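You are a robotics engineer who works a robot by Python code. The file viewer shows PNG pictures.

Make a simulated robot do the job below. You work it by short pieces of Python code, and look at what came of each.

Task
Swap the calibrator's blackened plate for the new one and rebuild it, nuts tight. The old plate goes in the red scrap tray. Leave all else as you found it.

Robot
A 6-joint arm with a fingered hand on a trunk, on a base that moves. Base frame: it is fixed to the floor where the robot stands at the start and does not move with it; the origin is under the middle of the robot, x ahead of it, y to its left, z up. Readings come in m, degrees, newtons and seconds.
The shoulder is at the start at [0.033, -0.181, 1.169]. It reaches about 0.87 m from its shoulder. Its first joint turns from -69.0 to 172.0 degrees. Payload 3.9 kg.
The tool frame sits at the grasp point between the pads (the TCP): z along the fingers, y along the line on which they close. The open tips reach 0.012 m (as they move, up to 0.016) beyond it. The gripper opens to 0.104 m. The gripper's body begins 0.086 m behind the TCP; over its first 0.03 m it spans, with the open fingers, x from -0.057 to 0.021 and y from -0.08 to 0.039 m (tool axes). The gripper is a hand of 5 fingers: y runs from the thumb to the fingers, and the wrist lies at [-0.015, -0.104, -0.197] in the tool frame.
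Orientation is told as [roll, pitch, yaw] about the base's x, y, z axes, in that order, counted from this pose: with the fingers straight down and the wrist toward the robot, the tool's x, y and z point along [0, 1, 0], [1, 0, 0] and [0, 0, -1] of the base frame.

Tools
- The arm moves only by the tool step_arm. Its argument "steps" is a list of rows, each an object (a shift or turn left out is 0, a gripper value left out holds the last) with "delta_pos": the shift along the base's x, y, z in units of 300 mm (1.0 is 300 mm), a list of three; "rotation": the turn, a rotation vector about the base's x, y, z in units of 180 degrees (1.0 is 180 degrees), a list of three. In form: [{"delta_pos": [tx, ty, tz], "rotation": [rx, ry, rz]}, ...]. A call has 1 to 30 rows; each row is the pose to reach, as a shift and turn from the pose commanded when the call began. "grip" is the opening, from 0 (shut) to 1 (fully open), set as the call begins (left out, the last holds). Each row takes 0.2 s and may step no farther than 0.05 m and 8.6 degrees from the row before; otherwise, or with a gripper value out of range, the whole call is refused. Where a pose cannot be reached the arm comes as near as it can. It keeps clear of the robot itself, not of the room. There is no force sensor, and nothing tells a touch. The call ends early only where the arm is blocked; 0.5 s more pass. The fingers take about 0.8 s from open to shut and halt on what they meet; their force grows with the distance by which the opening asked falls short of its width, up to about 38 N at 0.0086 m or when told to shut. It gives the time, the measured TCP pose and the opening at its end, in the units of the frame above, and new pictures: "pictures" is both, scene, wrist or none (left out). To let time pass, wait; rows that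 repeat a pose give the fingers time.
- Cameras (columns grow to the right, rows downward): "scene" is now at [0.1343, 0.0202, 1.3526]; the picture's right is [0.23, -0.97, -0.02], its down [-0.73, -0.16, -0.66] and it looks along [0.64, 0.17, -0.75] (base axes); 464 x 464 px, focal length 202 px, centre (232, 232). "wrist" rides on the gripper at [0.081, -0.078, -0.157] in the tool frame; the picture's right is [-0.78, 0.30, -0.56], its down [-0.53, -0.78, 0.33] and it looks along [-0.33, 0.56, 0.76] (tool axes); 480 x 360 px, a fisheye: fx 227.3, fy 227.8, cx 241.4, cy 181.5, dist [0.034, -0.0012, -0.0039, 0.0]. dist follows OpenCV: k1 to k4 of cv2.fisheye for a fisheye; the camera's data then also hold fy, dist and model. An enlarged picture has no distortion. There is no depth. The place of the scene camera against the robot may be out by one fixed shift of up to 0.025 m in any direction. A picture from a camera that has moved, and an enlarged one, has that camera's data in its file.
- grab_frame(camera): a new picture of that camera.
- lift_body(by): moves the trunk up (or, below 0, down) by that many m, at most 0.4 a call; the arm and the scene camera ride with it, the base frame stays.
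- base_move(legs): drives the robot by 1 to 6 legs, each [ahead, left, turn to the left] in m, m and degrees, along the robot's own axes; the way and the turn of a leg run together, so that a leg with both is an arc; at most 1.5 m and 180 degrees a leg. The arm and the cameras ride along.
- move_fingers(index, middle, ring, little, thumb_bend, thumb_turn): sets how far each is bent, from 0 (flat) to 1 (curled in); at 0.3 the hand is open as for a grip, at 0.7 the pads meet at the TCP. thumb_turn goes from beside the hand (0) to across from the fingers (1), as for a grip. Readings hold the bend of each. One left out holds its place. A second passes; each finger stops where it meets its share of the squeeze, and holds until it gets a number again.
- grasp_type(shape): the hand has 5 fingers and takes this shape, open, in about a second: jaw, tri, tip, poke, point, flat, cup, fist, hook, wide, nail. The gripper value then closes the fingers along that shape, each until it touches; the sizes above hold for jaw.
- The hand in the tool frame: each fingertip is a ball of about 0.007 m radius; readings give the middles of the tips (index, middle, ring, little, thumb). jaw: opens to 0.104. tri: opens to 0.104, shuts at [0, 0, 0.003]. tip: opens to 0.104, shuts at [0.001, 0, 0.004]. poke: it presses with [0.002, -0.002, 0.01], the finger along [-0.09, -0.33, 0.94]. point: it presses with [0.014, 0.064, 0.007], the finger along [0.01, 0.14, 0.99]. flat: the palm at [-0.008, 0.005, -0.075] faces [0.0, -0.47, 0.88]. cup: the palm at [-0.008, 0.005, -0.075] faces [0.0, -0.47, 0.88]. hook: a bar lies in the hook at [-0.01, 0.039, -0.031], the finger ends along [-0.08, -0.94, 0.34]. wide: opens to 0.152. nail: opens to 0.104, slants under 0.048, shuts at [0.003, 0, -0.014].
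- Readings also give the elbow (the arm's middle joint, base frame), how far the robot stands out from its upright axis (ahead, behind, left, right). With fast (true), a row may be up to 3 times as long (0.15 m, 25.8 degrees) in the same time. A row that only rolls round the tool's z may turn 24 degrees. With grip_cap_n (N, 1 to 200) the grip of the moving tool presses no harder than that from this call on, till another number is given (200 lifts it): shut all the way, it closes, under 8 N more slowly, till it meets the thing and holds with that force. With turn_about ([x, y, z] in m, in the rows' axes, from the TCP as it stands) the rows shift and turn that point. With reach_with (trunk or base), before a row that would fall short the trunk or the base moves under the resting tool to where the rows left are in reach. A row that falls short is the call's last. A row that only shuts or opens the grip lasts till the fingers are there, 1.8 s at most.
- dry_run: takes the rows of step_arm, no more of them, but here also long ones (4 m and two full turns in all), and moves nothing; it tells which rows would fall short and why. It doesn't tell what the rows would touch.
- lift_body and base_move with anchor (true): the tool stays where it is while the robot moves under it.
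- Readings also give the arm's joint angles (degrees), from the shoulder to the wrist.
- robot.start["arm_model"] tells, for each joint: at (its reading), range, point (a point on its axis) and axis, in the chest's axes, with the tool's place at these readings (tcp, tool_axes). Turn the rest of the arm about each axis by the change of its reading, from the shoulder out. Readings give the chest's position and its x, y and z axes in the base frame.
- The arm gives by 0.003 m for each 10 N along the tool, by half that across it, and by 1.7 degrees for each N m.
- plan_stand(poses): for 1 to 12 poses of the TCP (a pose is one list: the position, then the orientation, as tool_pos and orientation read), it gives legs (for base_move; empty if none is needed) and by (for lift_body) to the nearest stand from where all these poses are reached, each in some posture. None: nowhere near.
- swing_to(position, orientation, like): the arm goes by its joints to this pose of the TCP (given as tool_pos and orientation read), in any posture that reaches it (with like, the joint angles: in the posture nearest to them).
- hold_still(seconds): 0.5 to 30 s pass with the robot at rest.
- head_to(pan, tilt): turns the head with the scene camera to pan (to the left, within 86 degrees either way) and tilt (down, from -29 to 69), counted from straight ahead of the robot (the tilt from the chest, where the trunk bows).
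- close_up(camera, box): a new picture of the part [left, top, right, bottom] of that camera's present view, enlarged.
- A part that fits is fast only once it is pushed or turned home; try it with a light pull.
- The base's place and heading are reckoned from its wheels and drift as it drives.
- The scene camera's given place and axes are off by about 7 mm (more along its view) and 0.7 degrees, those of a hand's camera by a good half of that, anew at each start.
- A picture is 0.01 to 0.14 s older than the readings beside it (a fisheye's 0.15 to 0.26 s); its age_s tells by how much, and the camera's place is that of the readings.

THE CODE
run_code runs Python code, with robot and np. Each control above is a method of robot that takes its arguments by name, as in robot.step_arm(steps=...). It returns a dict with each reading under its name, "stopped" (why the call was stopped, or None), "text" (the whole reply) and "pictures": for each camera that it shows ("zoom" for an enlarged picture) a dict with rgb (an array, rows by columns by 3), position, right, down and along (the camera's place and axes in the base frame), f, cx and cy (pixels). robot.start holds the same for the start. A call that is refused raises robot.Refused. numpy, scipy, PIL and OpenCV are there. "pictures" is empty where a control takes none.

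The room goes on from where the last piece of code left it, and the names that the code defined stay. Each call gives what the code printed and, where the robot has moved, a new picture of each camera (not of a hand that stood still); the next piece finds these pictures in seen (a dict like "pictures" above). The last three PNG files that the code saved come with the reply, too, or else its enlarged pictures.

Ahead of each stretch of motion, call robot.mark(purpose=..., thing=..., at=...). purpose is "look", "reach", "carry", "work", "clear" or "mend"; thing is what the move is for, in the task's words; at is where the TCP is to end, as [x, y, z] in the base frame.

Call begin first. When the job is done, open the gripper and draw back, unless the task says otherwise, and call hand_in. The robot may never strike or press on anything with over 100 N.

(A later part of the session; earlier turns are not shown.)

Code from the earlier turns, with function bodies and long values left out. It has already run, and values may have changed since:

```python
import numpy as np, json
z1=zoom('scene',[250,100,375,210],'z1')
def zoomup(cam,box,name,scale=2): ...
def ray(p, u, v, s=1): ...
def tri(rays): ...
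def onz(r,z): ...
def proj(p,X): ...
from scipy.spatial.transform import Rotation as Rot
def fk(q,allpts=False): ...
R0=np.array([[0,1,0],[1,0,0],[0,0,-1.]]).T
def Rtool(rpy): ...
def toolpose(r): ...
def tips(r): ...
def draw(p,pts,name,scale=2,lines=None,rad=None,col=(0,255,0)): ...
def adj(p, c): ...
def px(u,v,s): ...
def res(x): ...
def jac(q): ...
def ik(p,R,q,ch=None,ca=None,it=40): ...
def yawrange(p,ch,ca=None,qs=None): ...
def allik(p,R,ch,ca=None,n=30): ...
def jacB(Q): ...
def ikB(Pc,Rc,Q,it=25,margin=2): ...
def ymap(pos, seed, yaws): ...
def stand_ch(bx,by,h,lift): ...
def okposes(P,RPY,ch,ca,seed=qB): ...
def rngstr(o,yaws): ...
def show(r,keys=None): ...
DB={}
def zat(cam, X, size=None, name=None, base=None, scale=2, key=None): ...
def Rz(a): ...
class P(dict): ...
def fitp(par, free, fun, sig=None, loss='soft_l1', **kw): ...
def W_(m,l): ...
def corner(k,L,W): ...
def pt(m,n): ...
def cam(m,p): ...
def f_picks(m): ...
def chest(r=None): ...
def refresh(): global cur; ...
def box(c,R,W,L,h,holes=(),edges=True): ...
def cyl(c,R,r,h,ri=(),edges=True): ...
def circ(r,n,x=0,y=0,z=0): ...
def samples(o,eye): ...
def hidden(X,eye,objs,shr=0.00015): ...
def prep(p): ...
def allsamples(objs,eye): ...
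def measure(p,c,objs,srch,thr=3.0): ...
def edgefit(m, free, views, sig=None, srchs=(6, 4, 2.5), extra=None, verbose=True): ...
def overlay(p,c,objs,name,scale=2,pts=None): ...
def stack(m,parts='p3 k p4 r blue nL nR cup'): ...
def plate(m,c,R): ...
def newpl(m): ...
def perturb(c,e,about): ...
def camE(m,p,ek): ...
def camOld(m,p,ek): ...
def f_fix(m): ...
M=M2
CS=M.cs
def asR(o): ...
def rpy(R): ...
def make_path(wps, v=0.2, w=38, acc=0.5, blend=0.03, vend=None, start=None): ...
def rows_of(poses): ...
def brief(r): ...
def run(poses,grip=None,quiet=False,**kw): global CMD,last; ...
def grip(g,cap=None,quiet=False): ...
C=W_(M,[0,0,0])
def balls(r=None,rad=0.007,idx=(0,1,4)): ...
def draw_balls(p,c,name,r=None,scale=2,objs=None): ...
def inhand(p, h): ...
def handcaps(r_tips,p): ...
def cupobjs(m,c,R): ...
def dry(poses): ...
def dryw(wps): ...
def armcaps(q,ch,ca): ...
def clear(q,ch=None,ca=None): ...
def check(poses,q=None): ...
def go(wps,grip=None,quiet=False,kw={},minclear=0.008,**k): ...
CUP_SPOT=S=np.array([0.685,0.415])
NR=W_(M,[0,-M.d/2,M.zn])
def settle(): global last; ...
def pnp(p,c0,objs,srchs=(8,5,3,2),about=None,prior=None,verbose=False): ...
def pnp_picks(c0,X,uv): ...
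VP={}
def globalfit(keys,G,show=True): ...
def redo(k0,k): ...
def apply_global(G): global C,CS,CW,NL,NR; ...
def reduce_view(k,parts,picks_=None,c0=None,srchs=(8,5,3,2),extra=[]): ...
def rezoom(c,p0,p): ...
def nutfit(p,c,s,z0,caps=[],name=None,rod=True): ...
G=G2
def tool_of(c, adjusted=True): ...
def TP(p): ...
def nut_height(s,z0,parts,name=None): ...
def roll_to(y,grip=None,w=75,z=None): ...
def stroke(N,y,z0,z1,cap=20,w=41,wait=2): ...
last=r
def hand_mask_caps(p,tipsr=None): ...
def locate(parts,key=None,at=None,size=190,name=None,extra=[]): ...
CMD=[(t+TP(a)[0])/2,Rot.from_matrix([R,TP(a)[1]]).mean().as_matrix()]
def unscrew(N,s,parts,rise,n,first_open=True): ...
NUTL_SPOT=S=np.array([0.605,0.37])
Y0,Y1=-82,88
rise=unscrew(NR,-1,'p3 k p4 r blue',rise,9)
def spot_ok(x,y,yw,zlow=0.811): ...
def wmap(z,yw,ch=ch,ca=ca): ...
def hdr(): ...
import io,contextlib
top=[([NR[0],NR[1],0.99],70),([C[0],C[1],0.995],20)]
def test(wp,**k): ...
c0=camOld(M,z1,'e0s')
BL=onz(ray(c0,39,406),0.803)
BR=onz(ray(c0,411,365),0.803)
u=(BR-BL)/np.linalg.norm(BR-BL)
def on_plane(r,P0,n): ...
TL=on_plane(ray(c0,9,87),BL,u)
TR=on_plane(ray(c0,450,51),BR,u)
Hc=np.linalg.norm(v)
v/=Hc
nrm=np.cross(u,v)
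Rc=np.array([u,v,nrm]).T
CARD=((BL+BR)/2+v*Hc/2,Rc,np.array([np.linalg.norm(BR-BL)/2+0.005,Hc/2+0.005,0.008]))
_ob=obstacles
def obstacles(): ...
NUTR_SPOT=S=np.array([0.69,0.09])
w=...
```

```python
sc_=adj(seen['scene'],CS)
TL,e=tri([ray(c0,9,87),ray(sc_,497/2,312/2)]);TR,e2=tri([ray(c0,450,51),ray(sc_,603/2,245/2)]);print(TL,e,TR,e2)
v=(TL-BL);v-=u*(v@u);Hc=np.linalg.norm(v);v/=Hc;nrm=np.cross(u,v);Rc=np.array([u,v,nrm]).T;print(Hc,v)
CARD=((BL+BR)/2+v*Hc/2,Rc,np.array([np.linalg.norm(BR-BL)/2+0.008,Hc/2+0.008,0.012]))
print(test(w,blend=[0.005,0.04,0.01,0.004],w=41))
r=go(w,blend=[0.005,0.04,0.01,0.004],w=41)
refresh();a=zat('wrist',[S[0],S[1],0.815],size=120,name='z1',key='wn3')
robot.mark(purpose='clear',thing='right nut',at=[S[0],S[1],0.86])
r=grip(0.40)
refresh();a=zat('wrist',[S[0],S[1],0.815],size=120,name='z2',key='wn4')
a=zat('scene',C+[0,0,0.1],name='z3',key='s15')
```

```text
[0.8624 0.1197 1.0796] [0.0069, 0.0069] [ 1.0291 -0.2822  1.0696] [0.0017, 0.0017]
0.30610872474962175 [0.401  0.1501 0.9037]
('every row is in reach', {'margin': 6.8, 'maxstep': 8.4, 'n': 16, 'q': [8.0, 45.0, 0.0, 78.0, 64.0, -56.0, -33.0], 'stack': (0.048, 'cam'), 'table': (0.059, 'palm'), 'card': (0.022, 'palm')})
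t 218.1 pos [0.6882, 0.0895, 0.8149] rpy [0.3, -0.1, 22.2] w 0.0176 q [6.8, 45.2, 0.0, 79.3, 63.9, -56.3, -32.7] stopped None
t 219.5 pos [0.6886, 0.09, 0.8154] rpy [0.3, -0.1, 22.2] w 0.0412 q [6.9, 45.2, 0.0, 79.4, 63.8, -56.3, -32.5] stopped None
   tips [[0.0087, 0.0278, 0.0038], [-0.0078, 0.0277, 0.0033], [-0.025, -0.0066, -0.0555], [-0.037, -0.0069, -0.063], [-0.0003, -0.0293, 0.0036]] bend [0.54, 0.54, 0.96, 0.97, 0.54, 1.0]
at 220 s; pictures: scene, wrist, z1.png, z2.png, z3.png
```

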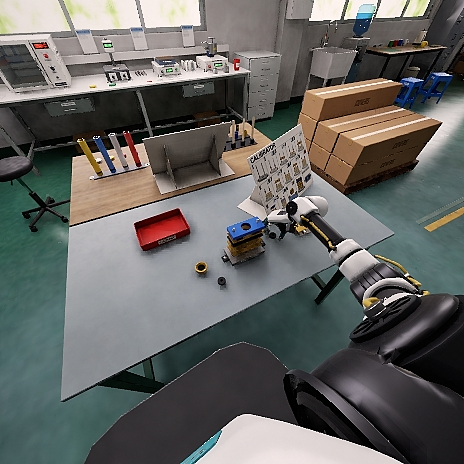

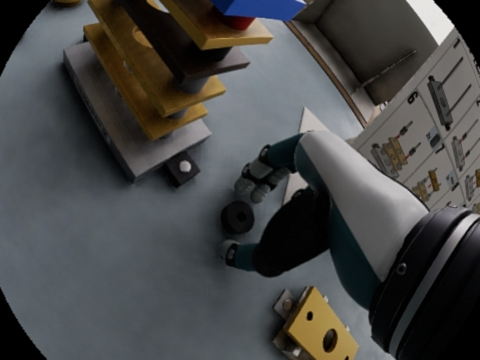

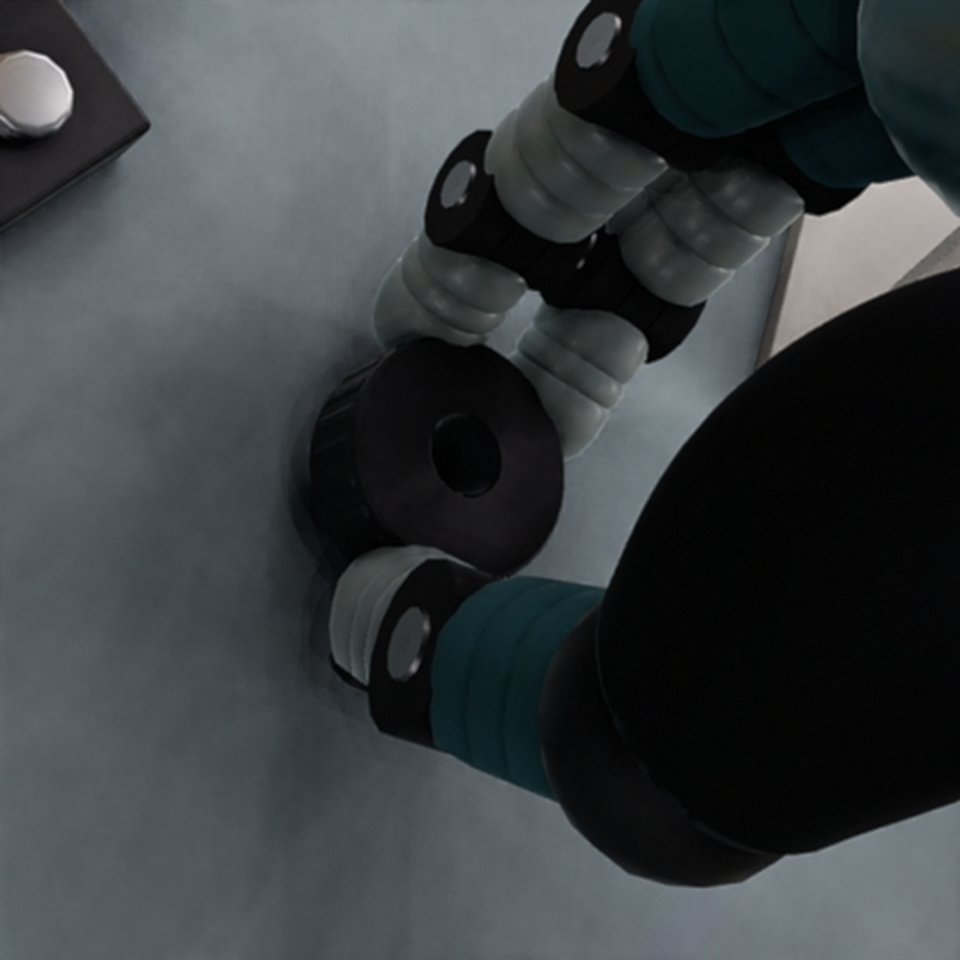

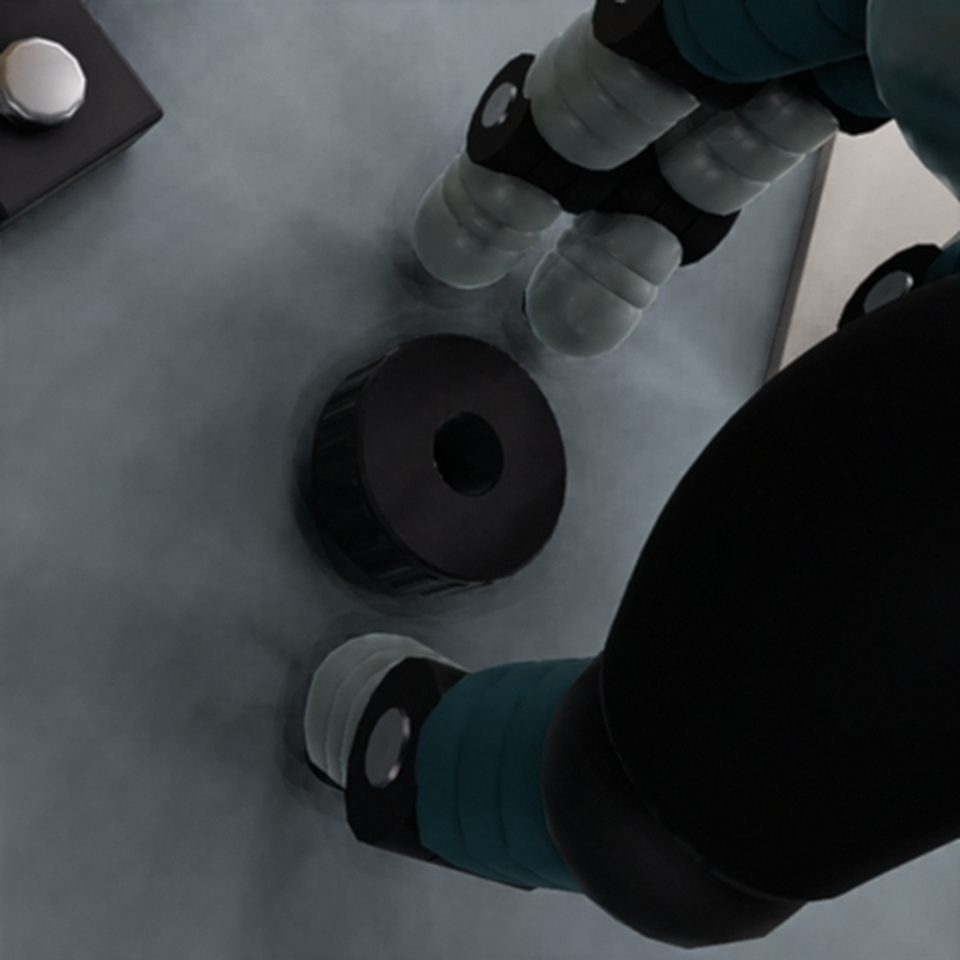

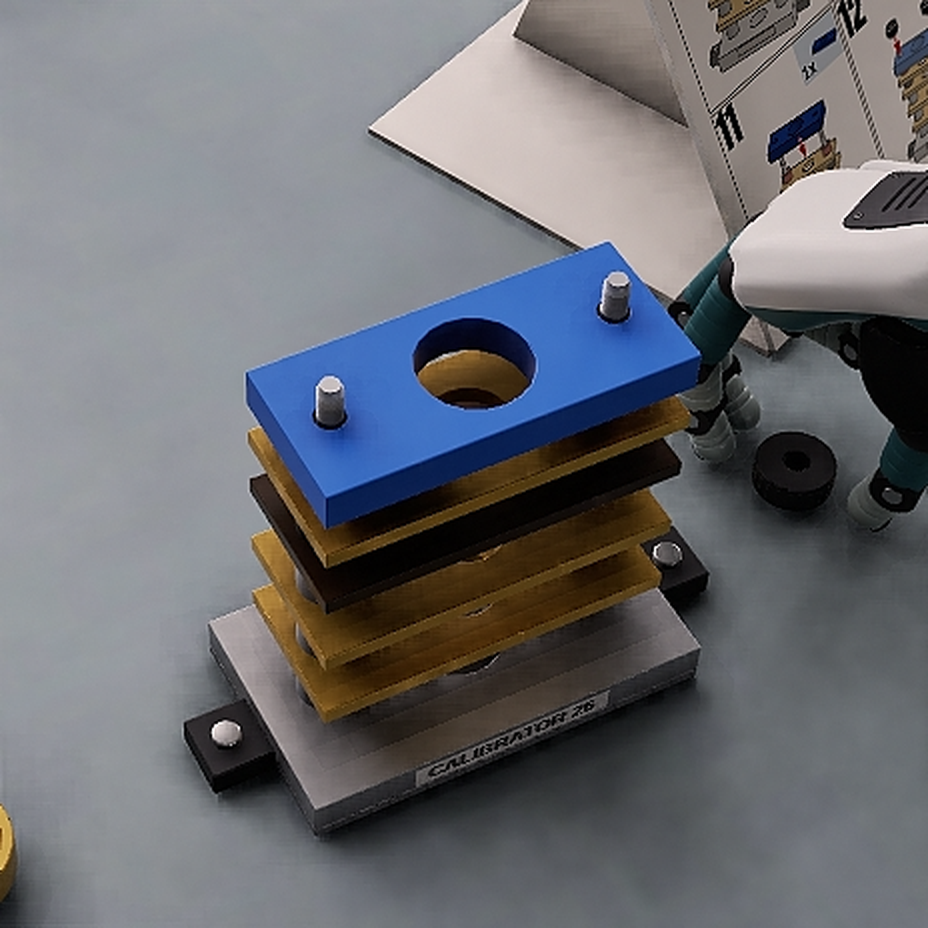

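```python
a,c,t,R=locate('p3 k p4 r blue','w14',C+[0,-0.04,0.04],size=180,name='z3')
M.update(zr=M.zn-0.0025)
def fit_new(a,c,name=None,caps=[]):
    m=P(M);f=lambda m:(c,newpl(m)+caps)
    m=edgefit(m,['nx','ny','nyaw'],[(a,f)],None,srchs=(20,10,5,3));print('new plate',m.nx,m.ny,m.nyaw,m.nz)
    if name: overlay(a,*f(m),name)
    return m
b=zat('wrist',[M.nx,M.ny+0.02,0.82],size=110,key='w14n');m=fit_new(b,rezoom(c,a,b),'z2')
YP=M.yaw
robot.mark(purpose='reach',thing='blue top plate',at=[C[0],C[1],0.9466])
w=[([S[0],S[1],0.90],22),([0.695,0.115,0.992],15),([C[0],C[1],0.992],YP),([C[0],C[1],0.962],YP),([C[0],C[1],0.9466],YP,0.05)]
ps=make_path(w,blend=[0.02,0.04,0.02,0.003]);print(check(ps),dry(ps))
run(ps[:3],quiet=True);r=run(ps[3:],grip=0.68)
r=grip(0,cap=20)
refresh()
a,c,t,R=locate('p3 k p4 r blue','w15',C+[0,0.02,0.12],name='z1')
```

```text
pnp n 279 med 0.40 shift mm [-0.88  1.23 -1.33] deg [-0.97 -0.16 -0.8 ]
tool by stack [0.6858 0.0902 0.8161] [-0.69  0.22 21.36] | by camera reading [0.6885 0.0904 0.815 ] [ 0.27  0.   22.16] | cmd [0.69  0.09  0.816] [ 0.  0. 22.]
edges [110] median px 1.05
new plate 0.6651822957241217 -0.06921888282850151 -2.1689526526209164 0.020584783690544874
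{'margin': 22.2, 'maxstep': 12.5, 'n': 12, 'q': [4.0, 31.0, 0.0, 118.0, 22.0, -83.0, 19.0], 'stack': (0.025, 'palm'), 'table': (0.069, 'palm'), 'card': (0.026, 'palm')} every row is in reach
t 222.9 pos [0.6806, 0.2338, 0.9483] rpy [0.0, -0.1, -2.7] w 0.0711 q [4.5, 30.6, 0.0, 119.2, 21.9, -83.6, 19.5] stopped None
t 224.5 pos [0.6809, 0.2336, 0.9483] rpy [0.0, -0.1, -2.7] w 0.0473 q [4.5, 30.7, 0.0, 119.2, 21.9, -83.6, 19.5] stopped None
   tips [[0.0088, 0.03, 0.0042], [-0.0092, 0.0304, 0.0042], [-0.0249, -0.0074, -0.0557], [-0.0363, -0.0076, -0.063], [-0.0006, -0.0324, 0.0027]] bend [0.52, 0.52, 0.96, 0.97, 0.51, 1.0]
pnp n 421 med 0.25 shift mm [ 0.04 -0.36  0.95] deg [0.14 0.07 0.01]
tool by stack [0.6809 0.2311 0.9474] [ 0.13 -0.1  -2.7 ] | by camera reading [0.6808 0.2316 0.9464] [-0.01 -0.17 -2.72] | cmd [0.6802 0.2331 0.9466] [ 0.    0.   -2.83]
at 224 s; pictures: scene, wrist, z3.png, z2.png, z1.png
```

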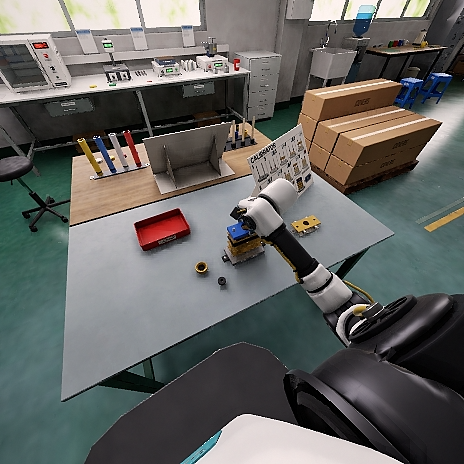

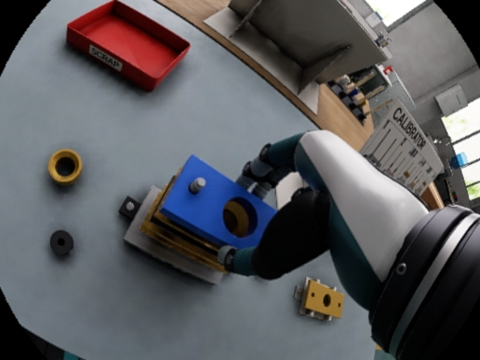

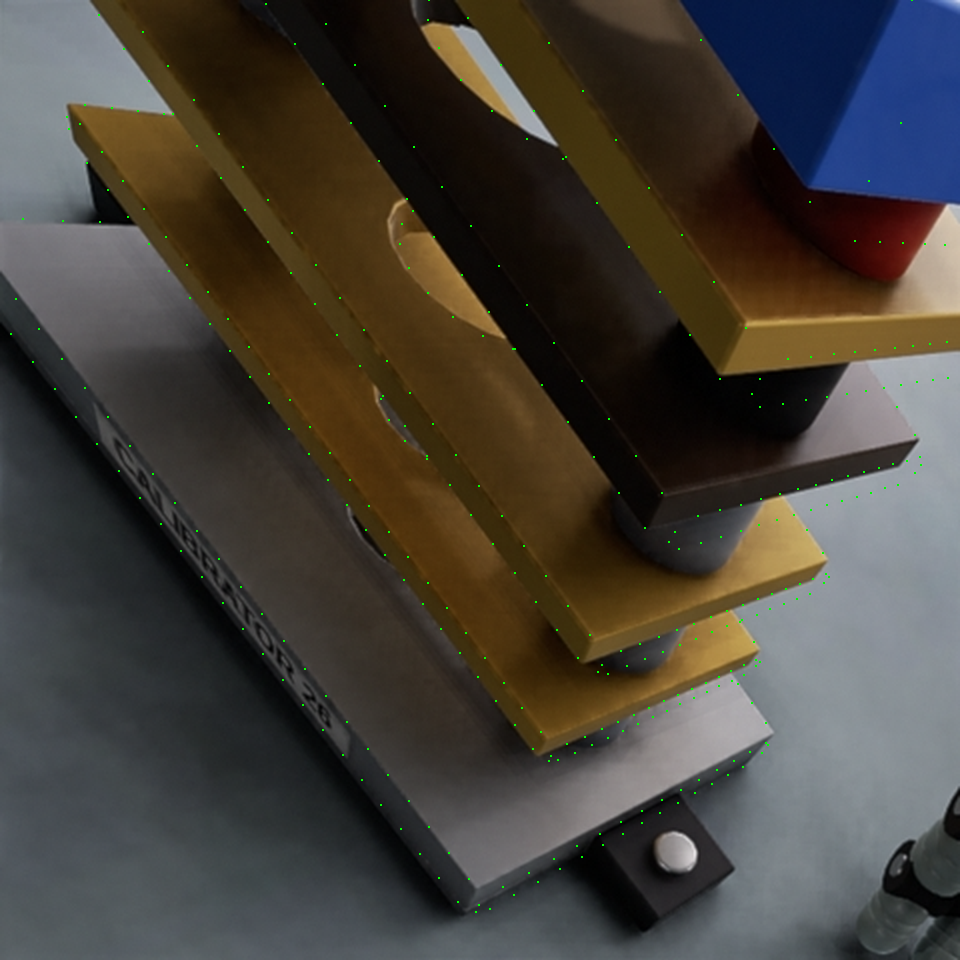

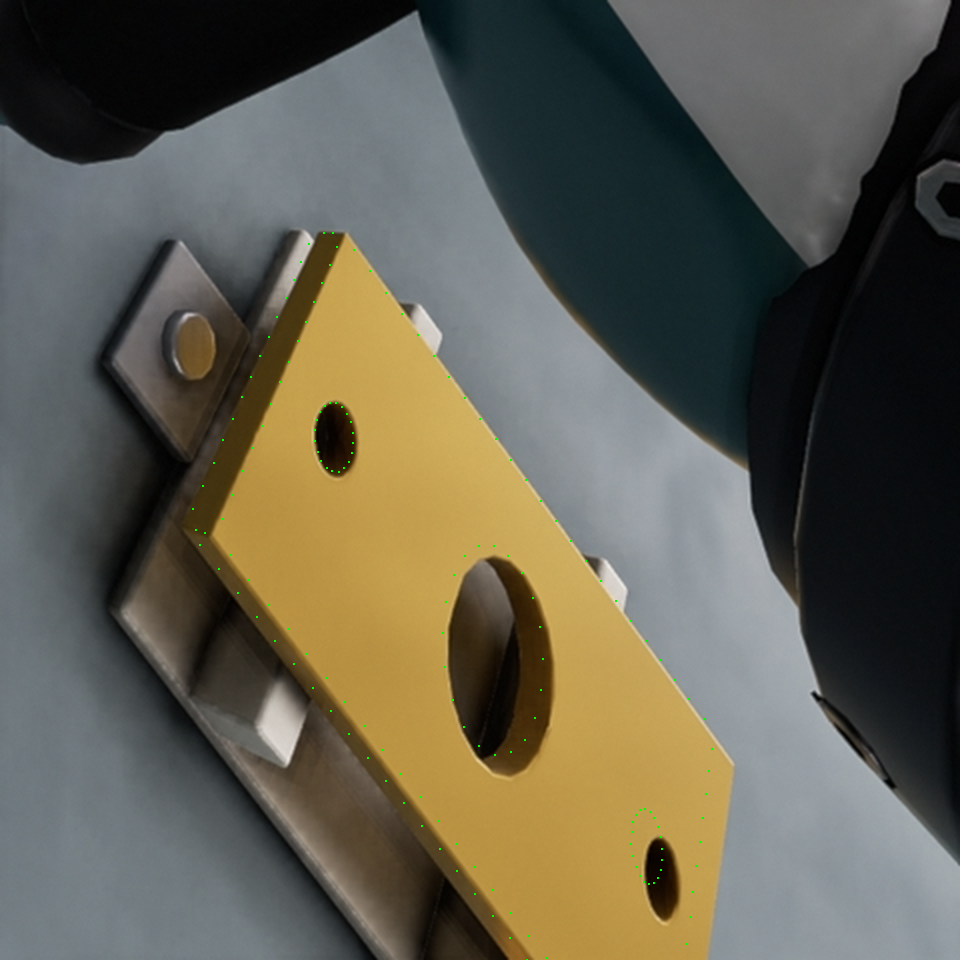

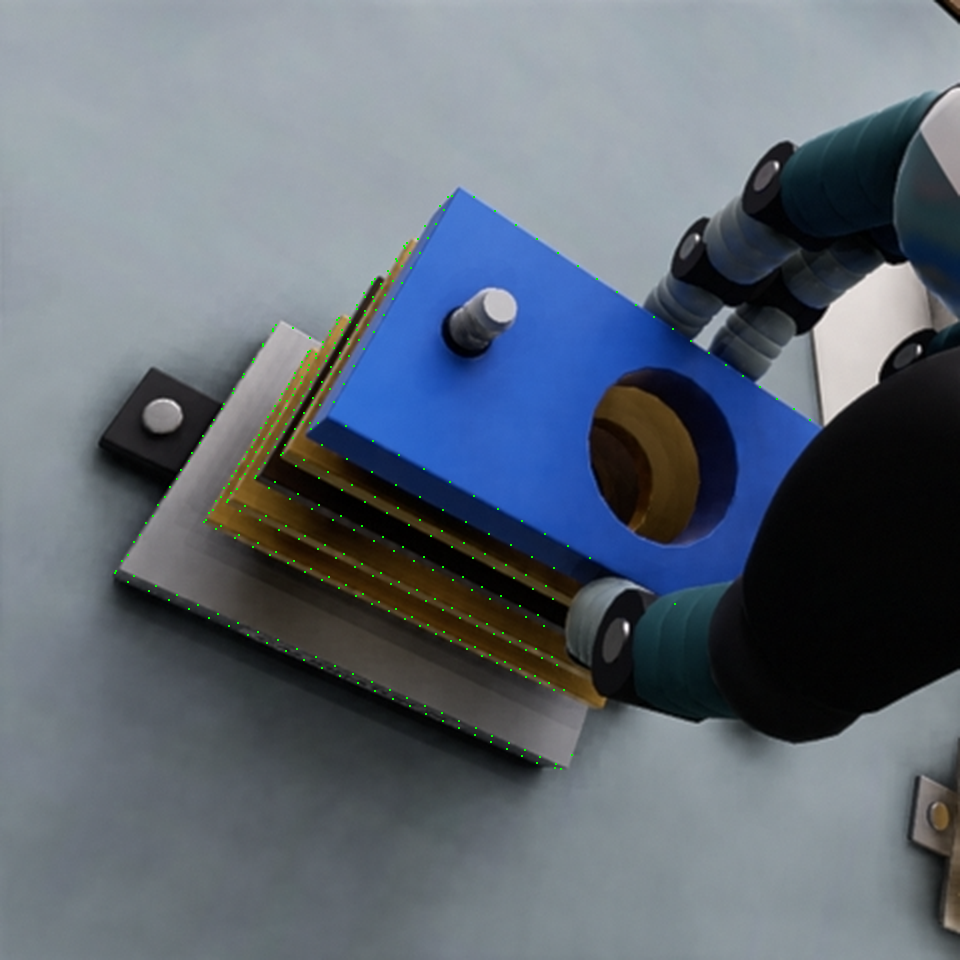

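```python
VP.pop('w14')
c=reduce_view('w14','p3 k p4 r blue',dict(base_FR=(476,886),base_BR=(773,733),p1_FR=(545,738),p1_BR=(757,650),p1_FL=(68,104),p2_FR=(593,637),p2_BR=(826,561),p3_FR=(662,493),p3_BR=(918,439),p4_FR=(744,321),blue0_FR=(809,188)),srchs=(4,3,2))
print(tool_of(c)[0],rpy(tool_of(c)[1]))
b=DB['w14n'];cb=rezoom(c,DB['w14'],b)
m=P(M);pk=dict(new_BL=(345,233),new_FL=(211,537),new_BR=(734,766),new_hL=(335,439),new_hR=(661,880))
m,s=fitp(m,['nx','ny','nyaw','nz'],lambda m:(proj(cb,np.array([pt(m,n) for n in pk]))-np.array(list(pk.values()))/2).ravel());print('new',m.nx,m.ny,m.nyaw,m.nz,s.fun.round(1))
M.update(nx=m.nx,ny=m.ny,nyaw=m.nyaw,nz=m.nz)
BLUE_SPOT=np.array([0.565,0.275])
robot.mark(purpose='carry',thing='blue top plate',at=[BLUE_SPOT[0],BLUE_SPOT[1],0.8135])
r=go([([C[0],C[1],0.978],YP,0.04),([C[0],C[1],0.988],YP,0.06)])
settle();print(last['fingertips']);refresh()
a=zat('wrist',C+[0,0.02,0.15],size=190,key='w16',name='z1')
a=zat('scene',C+[0,0,0.14],name='z2',key='s16')
```

```text
pnp n 366 med 0.25 shift mm [ 0.55  0.48 -0.59] deg [-0.03  0.36 -0.02]
[0.6873 0.089  0.8139] [ 0.3351 -0.1307 22.1692]
new 0.6657225083979287 -0.06782837122207754 -2.865705511066863 0.019110496453164982 [ 0.1  0.5 -0.5 -0.6 -0.  -0.2 -0.1  0.3  0.5 -0. ]
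t 226.8 pos [0.6803, 0.2323, 0.9873] rpy [0.0, -0.1, -2.7] w 0.0436 q [7.8, 33.9, 0.0, 123.0, 25.4, -89.6, 22.3] stopped None
[[0.0088, 0.03, 0.0042], [-0.0092, 0.0304, 0.0042], [-0.0257, -0.0043, -0.0657], [-0.0373, -0.004, -0.0713], [-0.0001, -0.0313, 0.0024]]
at 227 s; pictures: scene, wrist, z1.png, z2.png
```

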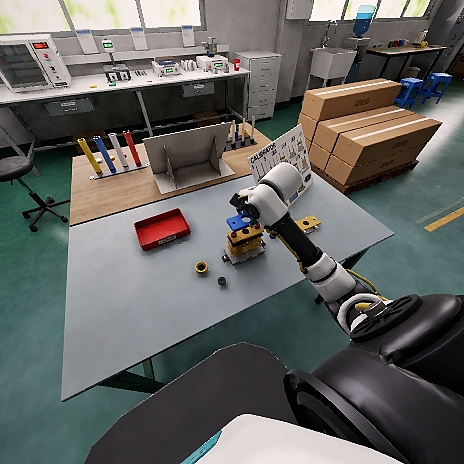

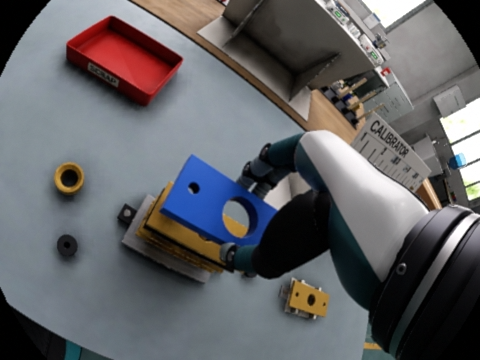

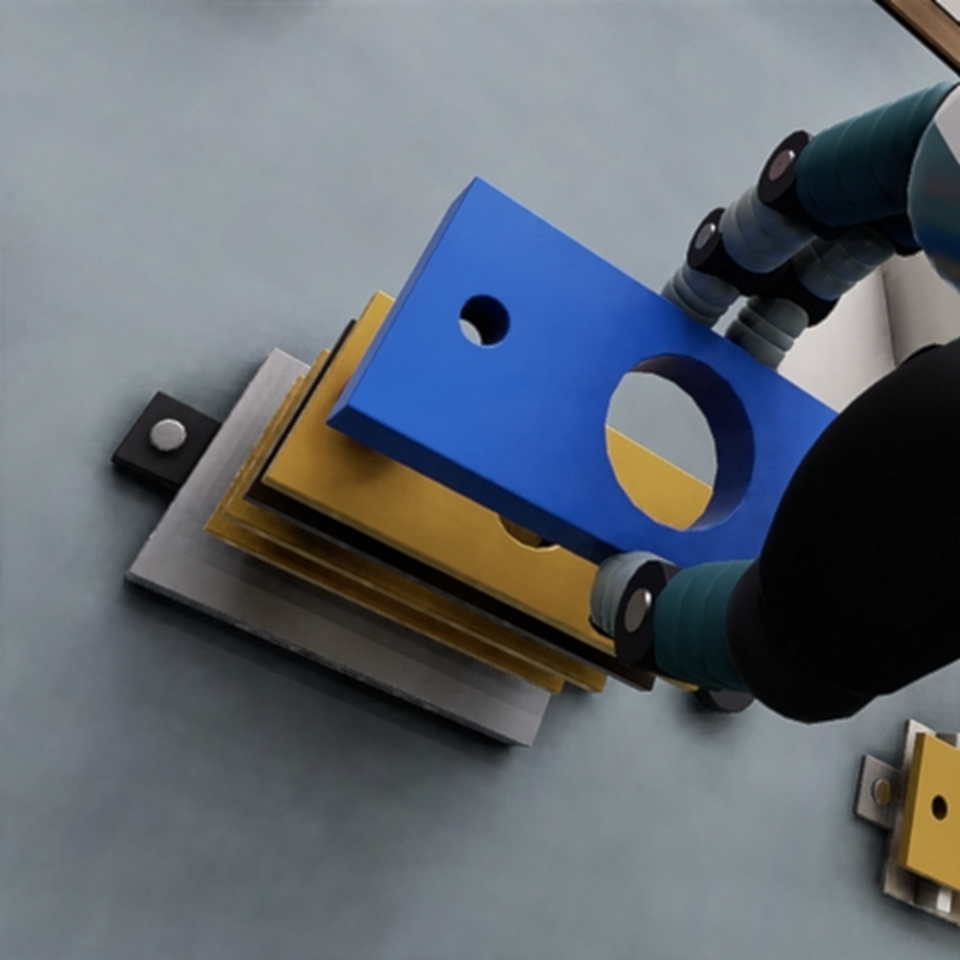

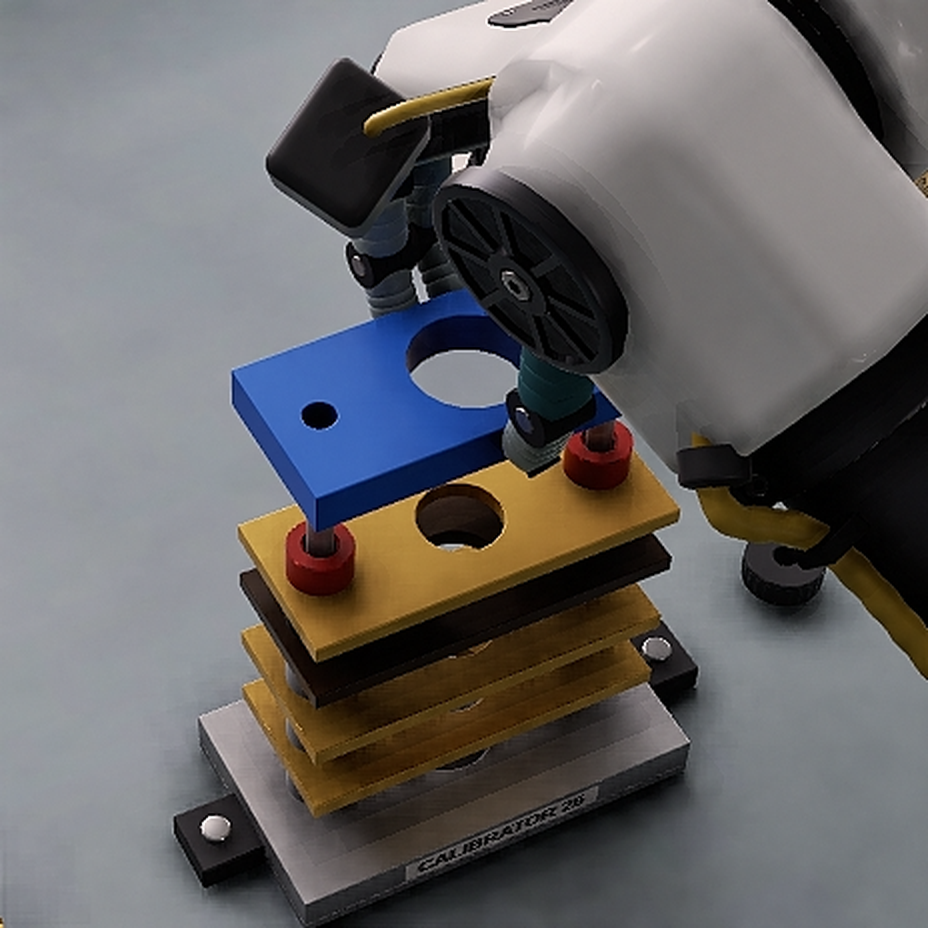

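```python
M.update(rbH=0.0168,rbh=0.0049,hr=0.012,hk=0.016,rsi=0.0055)
def stack(m,parts='p3 k p4 r blue nL nR cup'):
    R=Rz(m.yaw);parts=parts.split();o=[box(W_(m,[0,0,m.hb]),R,m.Wb,m.Lb,m.hb)]
    for k,z in (('p1',m.z1),('p2',m.z2),('p3',m.z3),('p4',m.z4)):
        if k in parts or k in('p1','p2'): o.append(box(W_(m,[0,0,z]),R,m.W,m.L,m.t,holes=[(0,m.rH)]))
    if 'blue' in parts: o.append(box(W_(m,[0,0,m.zb]),R,m.W,m.L,m.tb))
    for k,s in (('L',1),('R',-1)):
        if 'n'+k in parts: o.append(cyl(W_(m,[0,s*m.d/2,m.zn]),R,m.rn,m.hn,(m.rni,)))
        top=m.zb-m.tb if ('r' in parts or 'r'+k in parts) else (m.z4-m.t if ('k' in parts or 'k'+k in parts) else m.z3-m.t)
        o.append(cyl(W_(m,[0,s*m.d/2,top]),R,m.rs,top-m.hb,edges=False))
        o.append(cyl(W_(m,[0,s*m.d/2,m.zr]),R,0.0042,m.zr-top,edges=False))
    if 'cup' in parts: o.append(cyl(W_(m,[0,0,m.zc]),R,m.rc,m.zc-m.zb,(m.rci,)))
    return o
def blue(m,c,R): return box(c,R,m.W,m.L,m.tb,holes=[(0,m.rbH),(m.d/2,m.rbh),(-m.d/2,m.rbh)])
def noedge(objs): return [dict(o,e=False) if o['k']!='cap' else o for o in objs]
def fit_held(a,mk,h0,free=[],srchs=(12,8,5,3,2),name=None,sg=None):
    # the held thing's pose in the tool frame, from one wrist picture
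    m=P(M);m['h']=np.array(h0,float);caps=hand_mask_caps(a)
    f=lambda m:(cam(m,a),mk(m,*inhand(a,m.h))+caps)
    m=edgefit(m,['h']+free,[(a,f)],{'h':(m.h,np.r_[[0.004]*3,[0.1]*3] if sg is None else sg)},srchs=srchs)
    print('in hand mm',(m.h[:3]*1000).round(2),'deg',np.degrees(m.h[3:]).round(2),{k:round(m[k],5) for k in free})
    if name: overlay(a,*f(m),name)
    return m
def held_world(t,R,h): return t+R@h[:3],R@Rot.from_rotvec(h[3:6]).as_matrix()@R0.T
def hole_err(t,R,h,thick):
    c,Ro=held_world(t,R,h);out=[]
    for s in (1,-1):
        X=c+Ro@[0,s*M.d/2,-thick];e=(X-W_(M,[0,s*M.d/2,M.zr]))@Rz(M.yaw);out.append(e)
    print('holes against rod tips, mm: L',(out[0]*1000).round(2),'R',(out[1]*1000).round(2),'plate rpy',Rot.from_matrix(Ro).as_euler('xyz',degrees=True).round(2))
    return np.array(out)
a=DB['w16']
mb=fit_held(a,lambda m,c,R:[blue(m,c,R)],[0.001,-0.0005,-0.001,0,0,0],['rbH','rbh'],name='z1');M.update(rbH=mb.rbH,rbh=mb.rbh);hb_=mb.h
a,c,t,R=locate('p3 k p4 r','w16',C+[0,0.02,0.12],extra=noedge([blue(M,*inhand(a,hb_))]),name='z2')
hole_err(t,R,hb_,M.tb)
G2=globalfit(list(VP),G)
```

```text
edges [114] median px 0.25
in hand mm [ 1.94 -0.62 -1.74] deg [-0.1  -0.75  0.03] {'rbH': 0.01761, 'rbh': 0.00479}
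pnp n 388 med 0.28 shift mm [ 1.01 -0.65 -0.47] deg [ 0.18 -0.13 -0.01]
tool by stack [0.6798 0.2321 0.9879] [ 0.11 -0.29 -2.76] | by camera reading [0.679  0.233  0.9883] [-0.08 -0.18 -2.74] | cmd [0.6802 0.2331 0.988 ] [ 0.    0.   -2.83]
holes against rod tips, mm: L [-0.92  0.8  13.05] R [-0.86  0.8  14.09] plate rpy [-0.65 -0.4  -2.79]
cost 31.538430389625752 {'cx': np.float64(0.6804), 'cy': np.float64(0.2334), 'zt': np.float64(0.8045), 'yaw': np.float64(-2.5888), 'sc': np.float64(0.9905), 'cs': array([ 0.0015,  0.0127,  0.0155, -0.009 , -0.003 ,  0.0012]), 'cw': array([-0.002 ,  0.0039,  0.0009, -0.0041, -0.0002,  0.0055]), 'tilt': array([-0.0007,  0.0002])}
   s1 [ 0.4 -0.1  0.1] [-0.02 -0.02  0.04]
   w1 [-0.1  0.   0.6] [-0.18  0.06  0.07]
   w2 [-0.5 -0.2 -0.6] [ 0.02 -0.08  0.01]
   w4 [-0.5  0.   0.2] [-0.02 -0.08 -0.01]
   s9 [ 0.4 -0.2  0.1] [-0.02 -0.02  0.03]
   w9c [ 0.2  0.6 -0.8] [ 0.08 -0.22  0.03]
   w10 [0.2 0.7 0.3] [0.05 0.02 0.04]
   w11 [-0.4  1.7 -0.7] [-0.06 -0.03 -0.09]
   w12 [ 0.3 -0.4  0.3] [-0.07  0.05 -0.12]
   w13 [-0.5 -0.1  0.5] [-0.02  0.03 -0.16]
   w15 [0.2 0.  1. ] [0.08 0.1  0.02]
   w14 [-0.5 -0.7 -0.8] [ 0.05 -0.04  0.04]
   w16 [ 1.  -0.2 -0.4] [ 0.09 -0.06  0.  ]
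at 227 s; pictures: z1.png, z2.png
```

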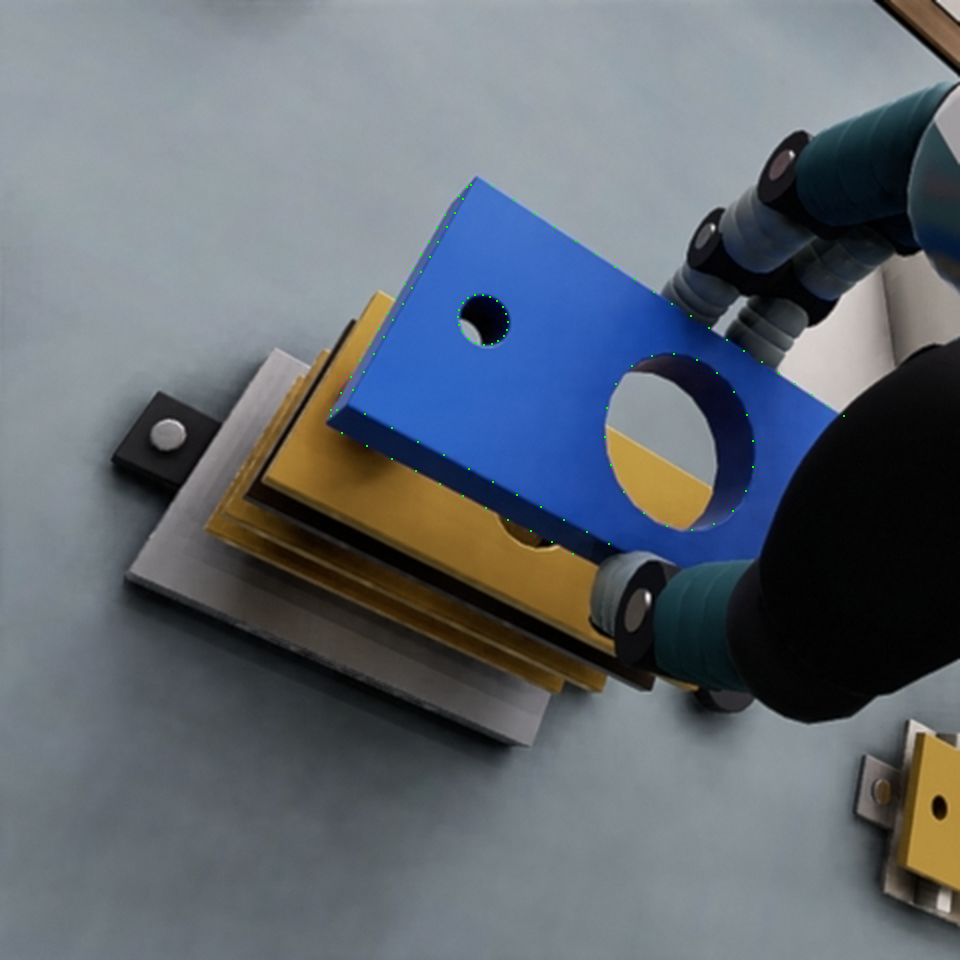

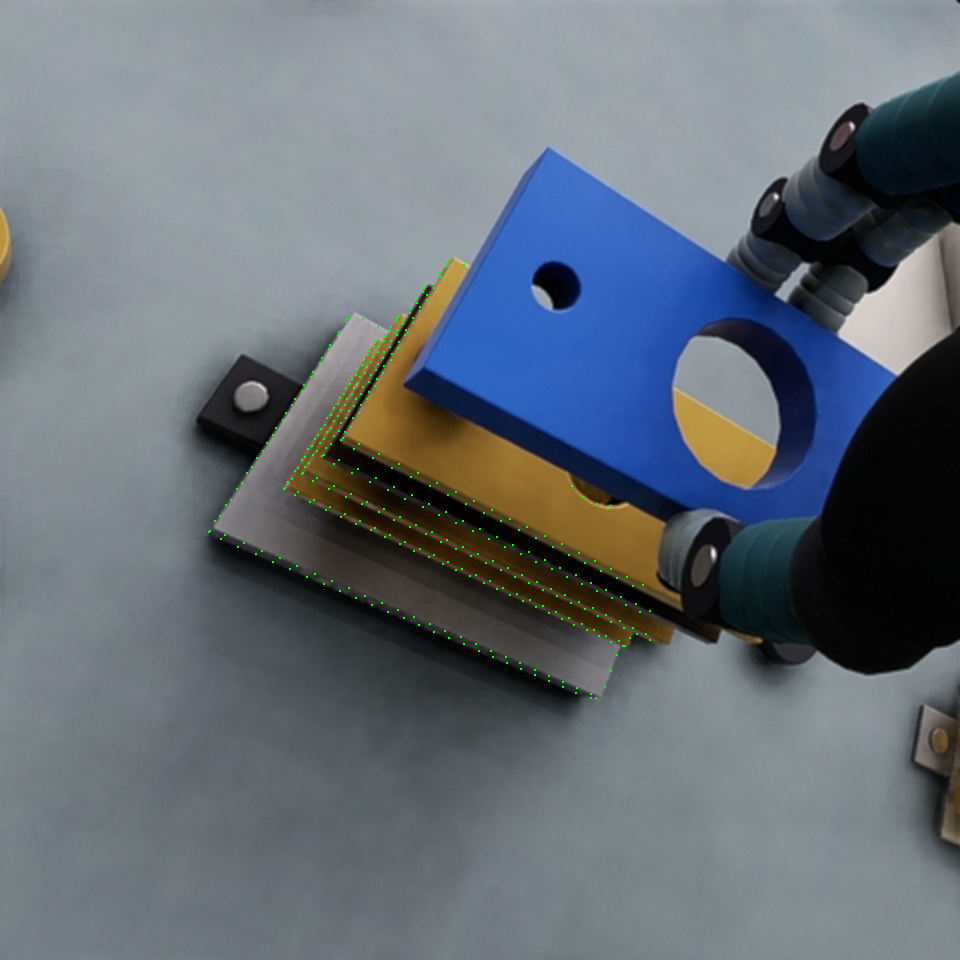

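```python
cw_=c;aw=a
s_=DB['s16'];s_['mask']=[[(230,370),(320,535),(540,480),(620,410),(700,520),(928,700),(928,0),(260,0)]]
cs_,_=pnp(s_,cam(M,s_),stack(M,'p3 k p4 r'),srchs=(5,3,2),prior=np.r_[[0.002]*3,[0.002]*3],verbose=True)
def fit_cyl(views,X0,mk,name=None,srchs=(14,8,4,3),sg=0.01):
    m=P(M);m['X']=np.array(X0,float)
    V=[(p,(lambda m,c=c,caps=caps:(c,mk(m,m.X)+caps))) for p,c,caps in views]
    m=edgefit(m,['X'],V,{'X':(m.X,sg)},srchs=srchs)
    if name:
        for (p,f),n in zip(V,name): overlay(p,*f(m),n)
    return m.X
mknut=lambda m,X:[cyl(X,np.eye(3),m.rn,m.hn,(m.rni,))]
X0=np.r_[NUTL_SPOT,0.817]
p1=zat('wrist',X0,size=60);p2=zat('scene',X0)
Xn=fit_cyl([(p1,rezoom(cw_,aw,p1),[]),(p2,rezoom(cs_,s_,p2),[])],X0,mknut,('z1','z2'));print('left nut top',Xn)
X0=np.r_[CUP_SPOT,0.826]
p1=zat('wrist',X0,size=60);p2=zat('scene',X0)
Xc=fit_cyl([(p1,rezoom(cw_,aw,p1),[]),(p2,rezoom(cs_,s_,p2),[])],X0,lambda m,X:[cyl(X,np.eye(3),m.rc,0.0142,(m.rci,))],('z3',));print('cup top',Xc, 'zt',M.zt)
```

```text
pnp n 457 med 0.15 shift mm [ 0.52  0.   -0.01] deg [ 0.   -0.09  0.06]
edges [83, 86] median px 0.45
left nut top [0.6053 0.3703 0.816 ]
edges [40, 68] median px 0.78
cup top [0.6853 0.4152 0.8257] zt 0.803649496483525
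at 227 s; pictures: z1.png, z2.png, z3.png
```

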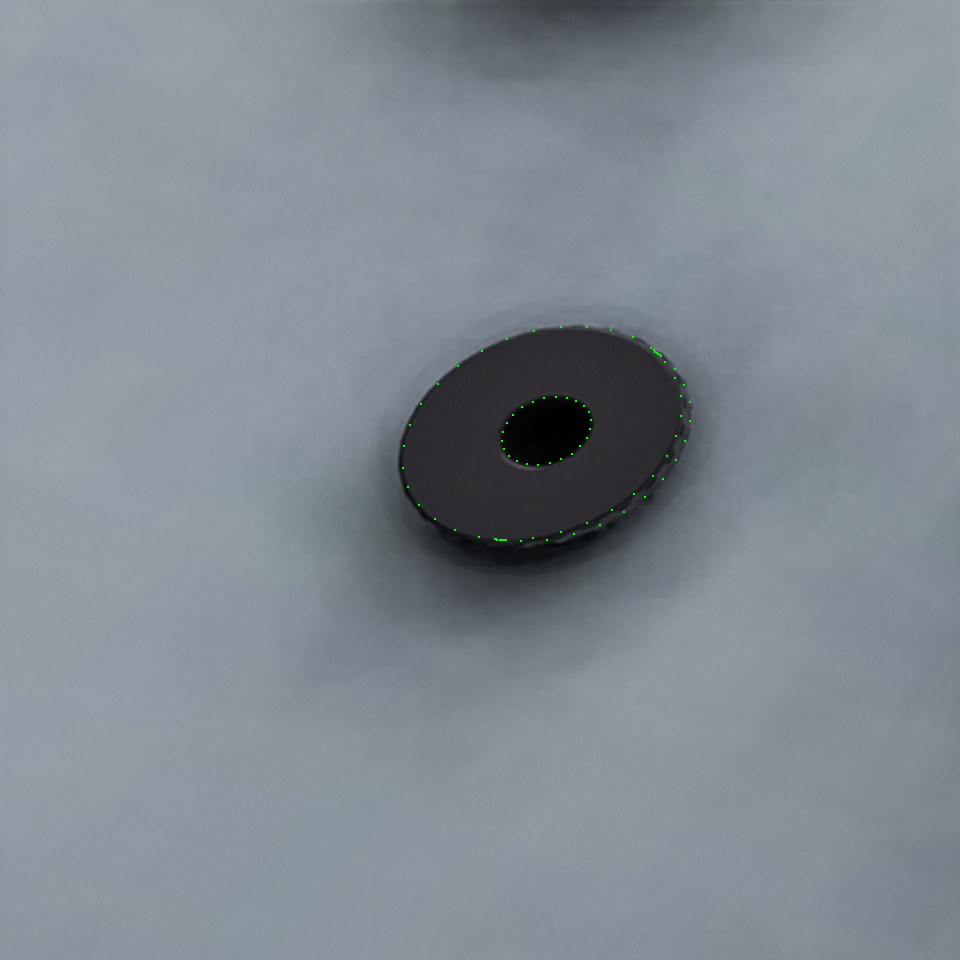

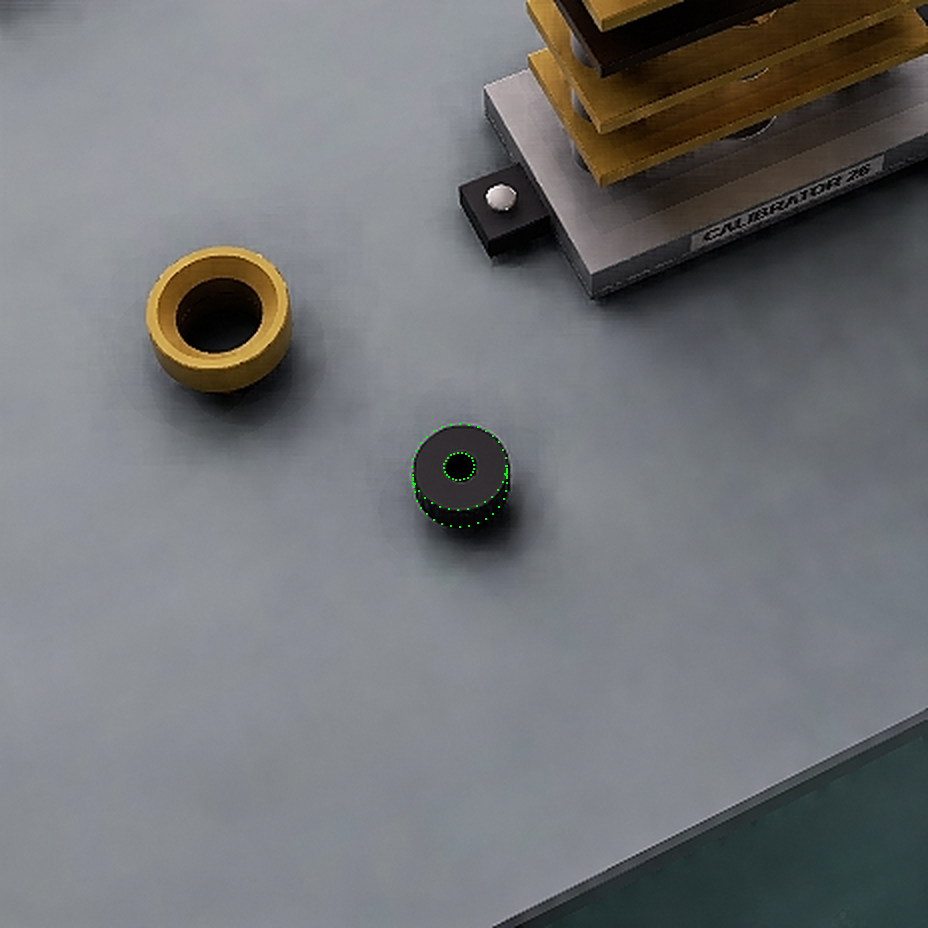

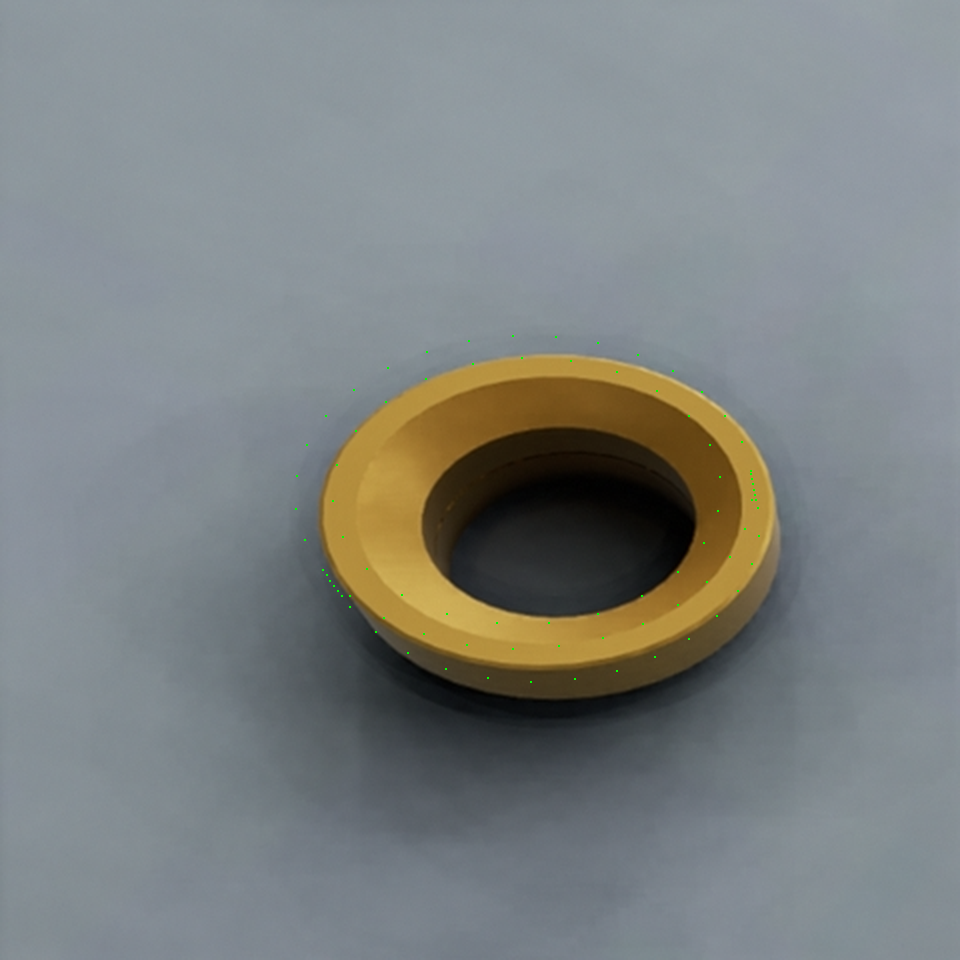

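```python
ZT=0.800;NUTL_TOP=Xn.copy()
S=BLUE_SPOT
w=[([0.62,0.26,0.99],YP),([S[0],S[1],0.89],YP),([S[0],S[1],0.826],YP),([S[0],S[1],0.8125],YP,0.03)]
print(test(w,blend=[0.03,0.03,0.004]))
r=go(w,blend=[0.03,0.03,0.004])
refresh();a=zat('wrist',[S[0],S[1]+0.02,0.815],size=190,key='wb1')
mb=fit_held(a,lambda m,c,R:[blue(m,c,R)],hb_,name='z1')
robot.mark(purpose='clear',thing='blue top plate',at=[S[0],S[1],0.86])
r=grip(0.68)
refresh();a=zat('wrist',[S[0],S[1]+0.02,0.815],size=190,key='wb2')
mb=fit_held(a,lambda m,c,R:[blue(m,c,R)],hb_,name='z2');cB,RB=inhand(a,mb.h);print(cB,Rot.from_matrix(RB).as_euler('xyz',degrees=True))
a=zat('scene',C+[0,0,0.11],name='z3',key='s17')
```

```text
('every row is in reach', {'margin': 7.8, 'maxstep': 7.7, 'n': 10, 'q': [-22.0, 17.0, 0.0, 121.0, 6.0, -62.0, 17.0], 'stack': (0.035, 'palm'), 'table': (0.055, 'palm'), 'card': (0.159, 'palm')})
t 230.5 pos [0.5648, 0.2715, 0.813] rpy [0.1, 0.1, -2.7] w 0.0436 q [-21.4, 17.7, 0.0, 121.1, 6.4, -62.1, 16.8] stopped None
edges [113] median px 0.21
in hand mm [ 2.19 -0.68 -1.97] deg [0.01 0.51 0.21] {}
t 231.8 pos [0.5647, 0.2716, 0.8129] rpy [0.1, 0.1, -2.7] w 0.0718 q [-21.4, 17.6, 0.0, 121.1, 6.4, -62.1, 16.8] stopped None
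   tips [[0.0078, 0.0416, 0.0035], [-0.0088, 0.0428, 0.0042], [-0.0247, -0.0063, -0.0584], [-0.0373, -0.0073, -0.0635], [0.0, -0.0443, 0.0024]] bend [0.43, 0.42, 0.97, 0.97, 0.42, 0.99]
edges [121] median px 0.25
in hand mm [ 1.87 -0.98 -2.82] deg [ 0.25 -1.69  1.  ] {}
[0.5641 0.2742 0.815 ] [-1.6186  0.2752 -3.7043]
at 232 s; pictures: scene, wrist, z1.png, z2.png, z3.png
```

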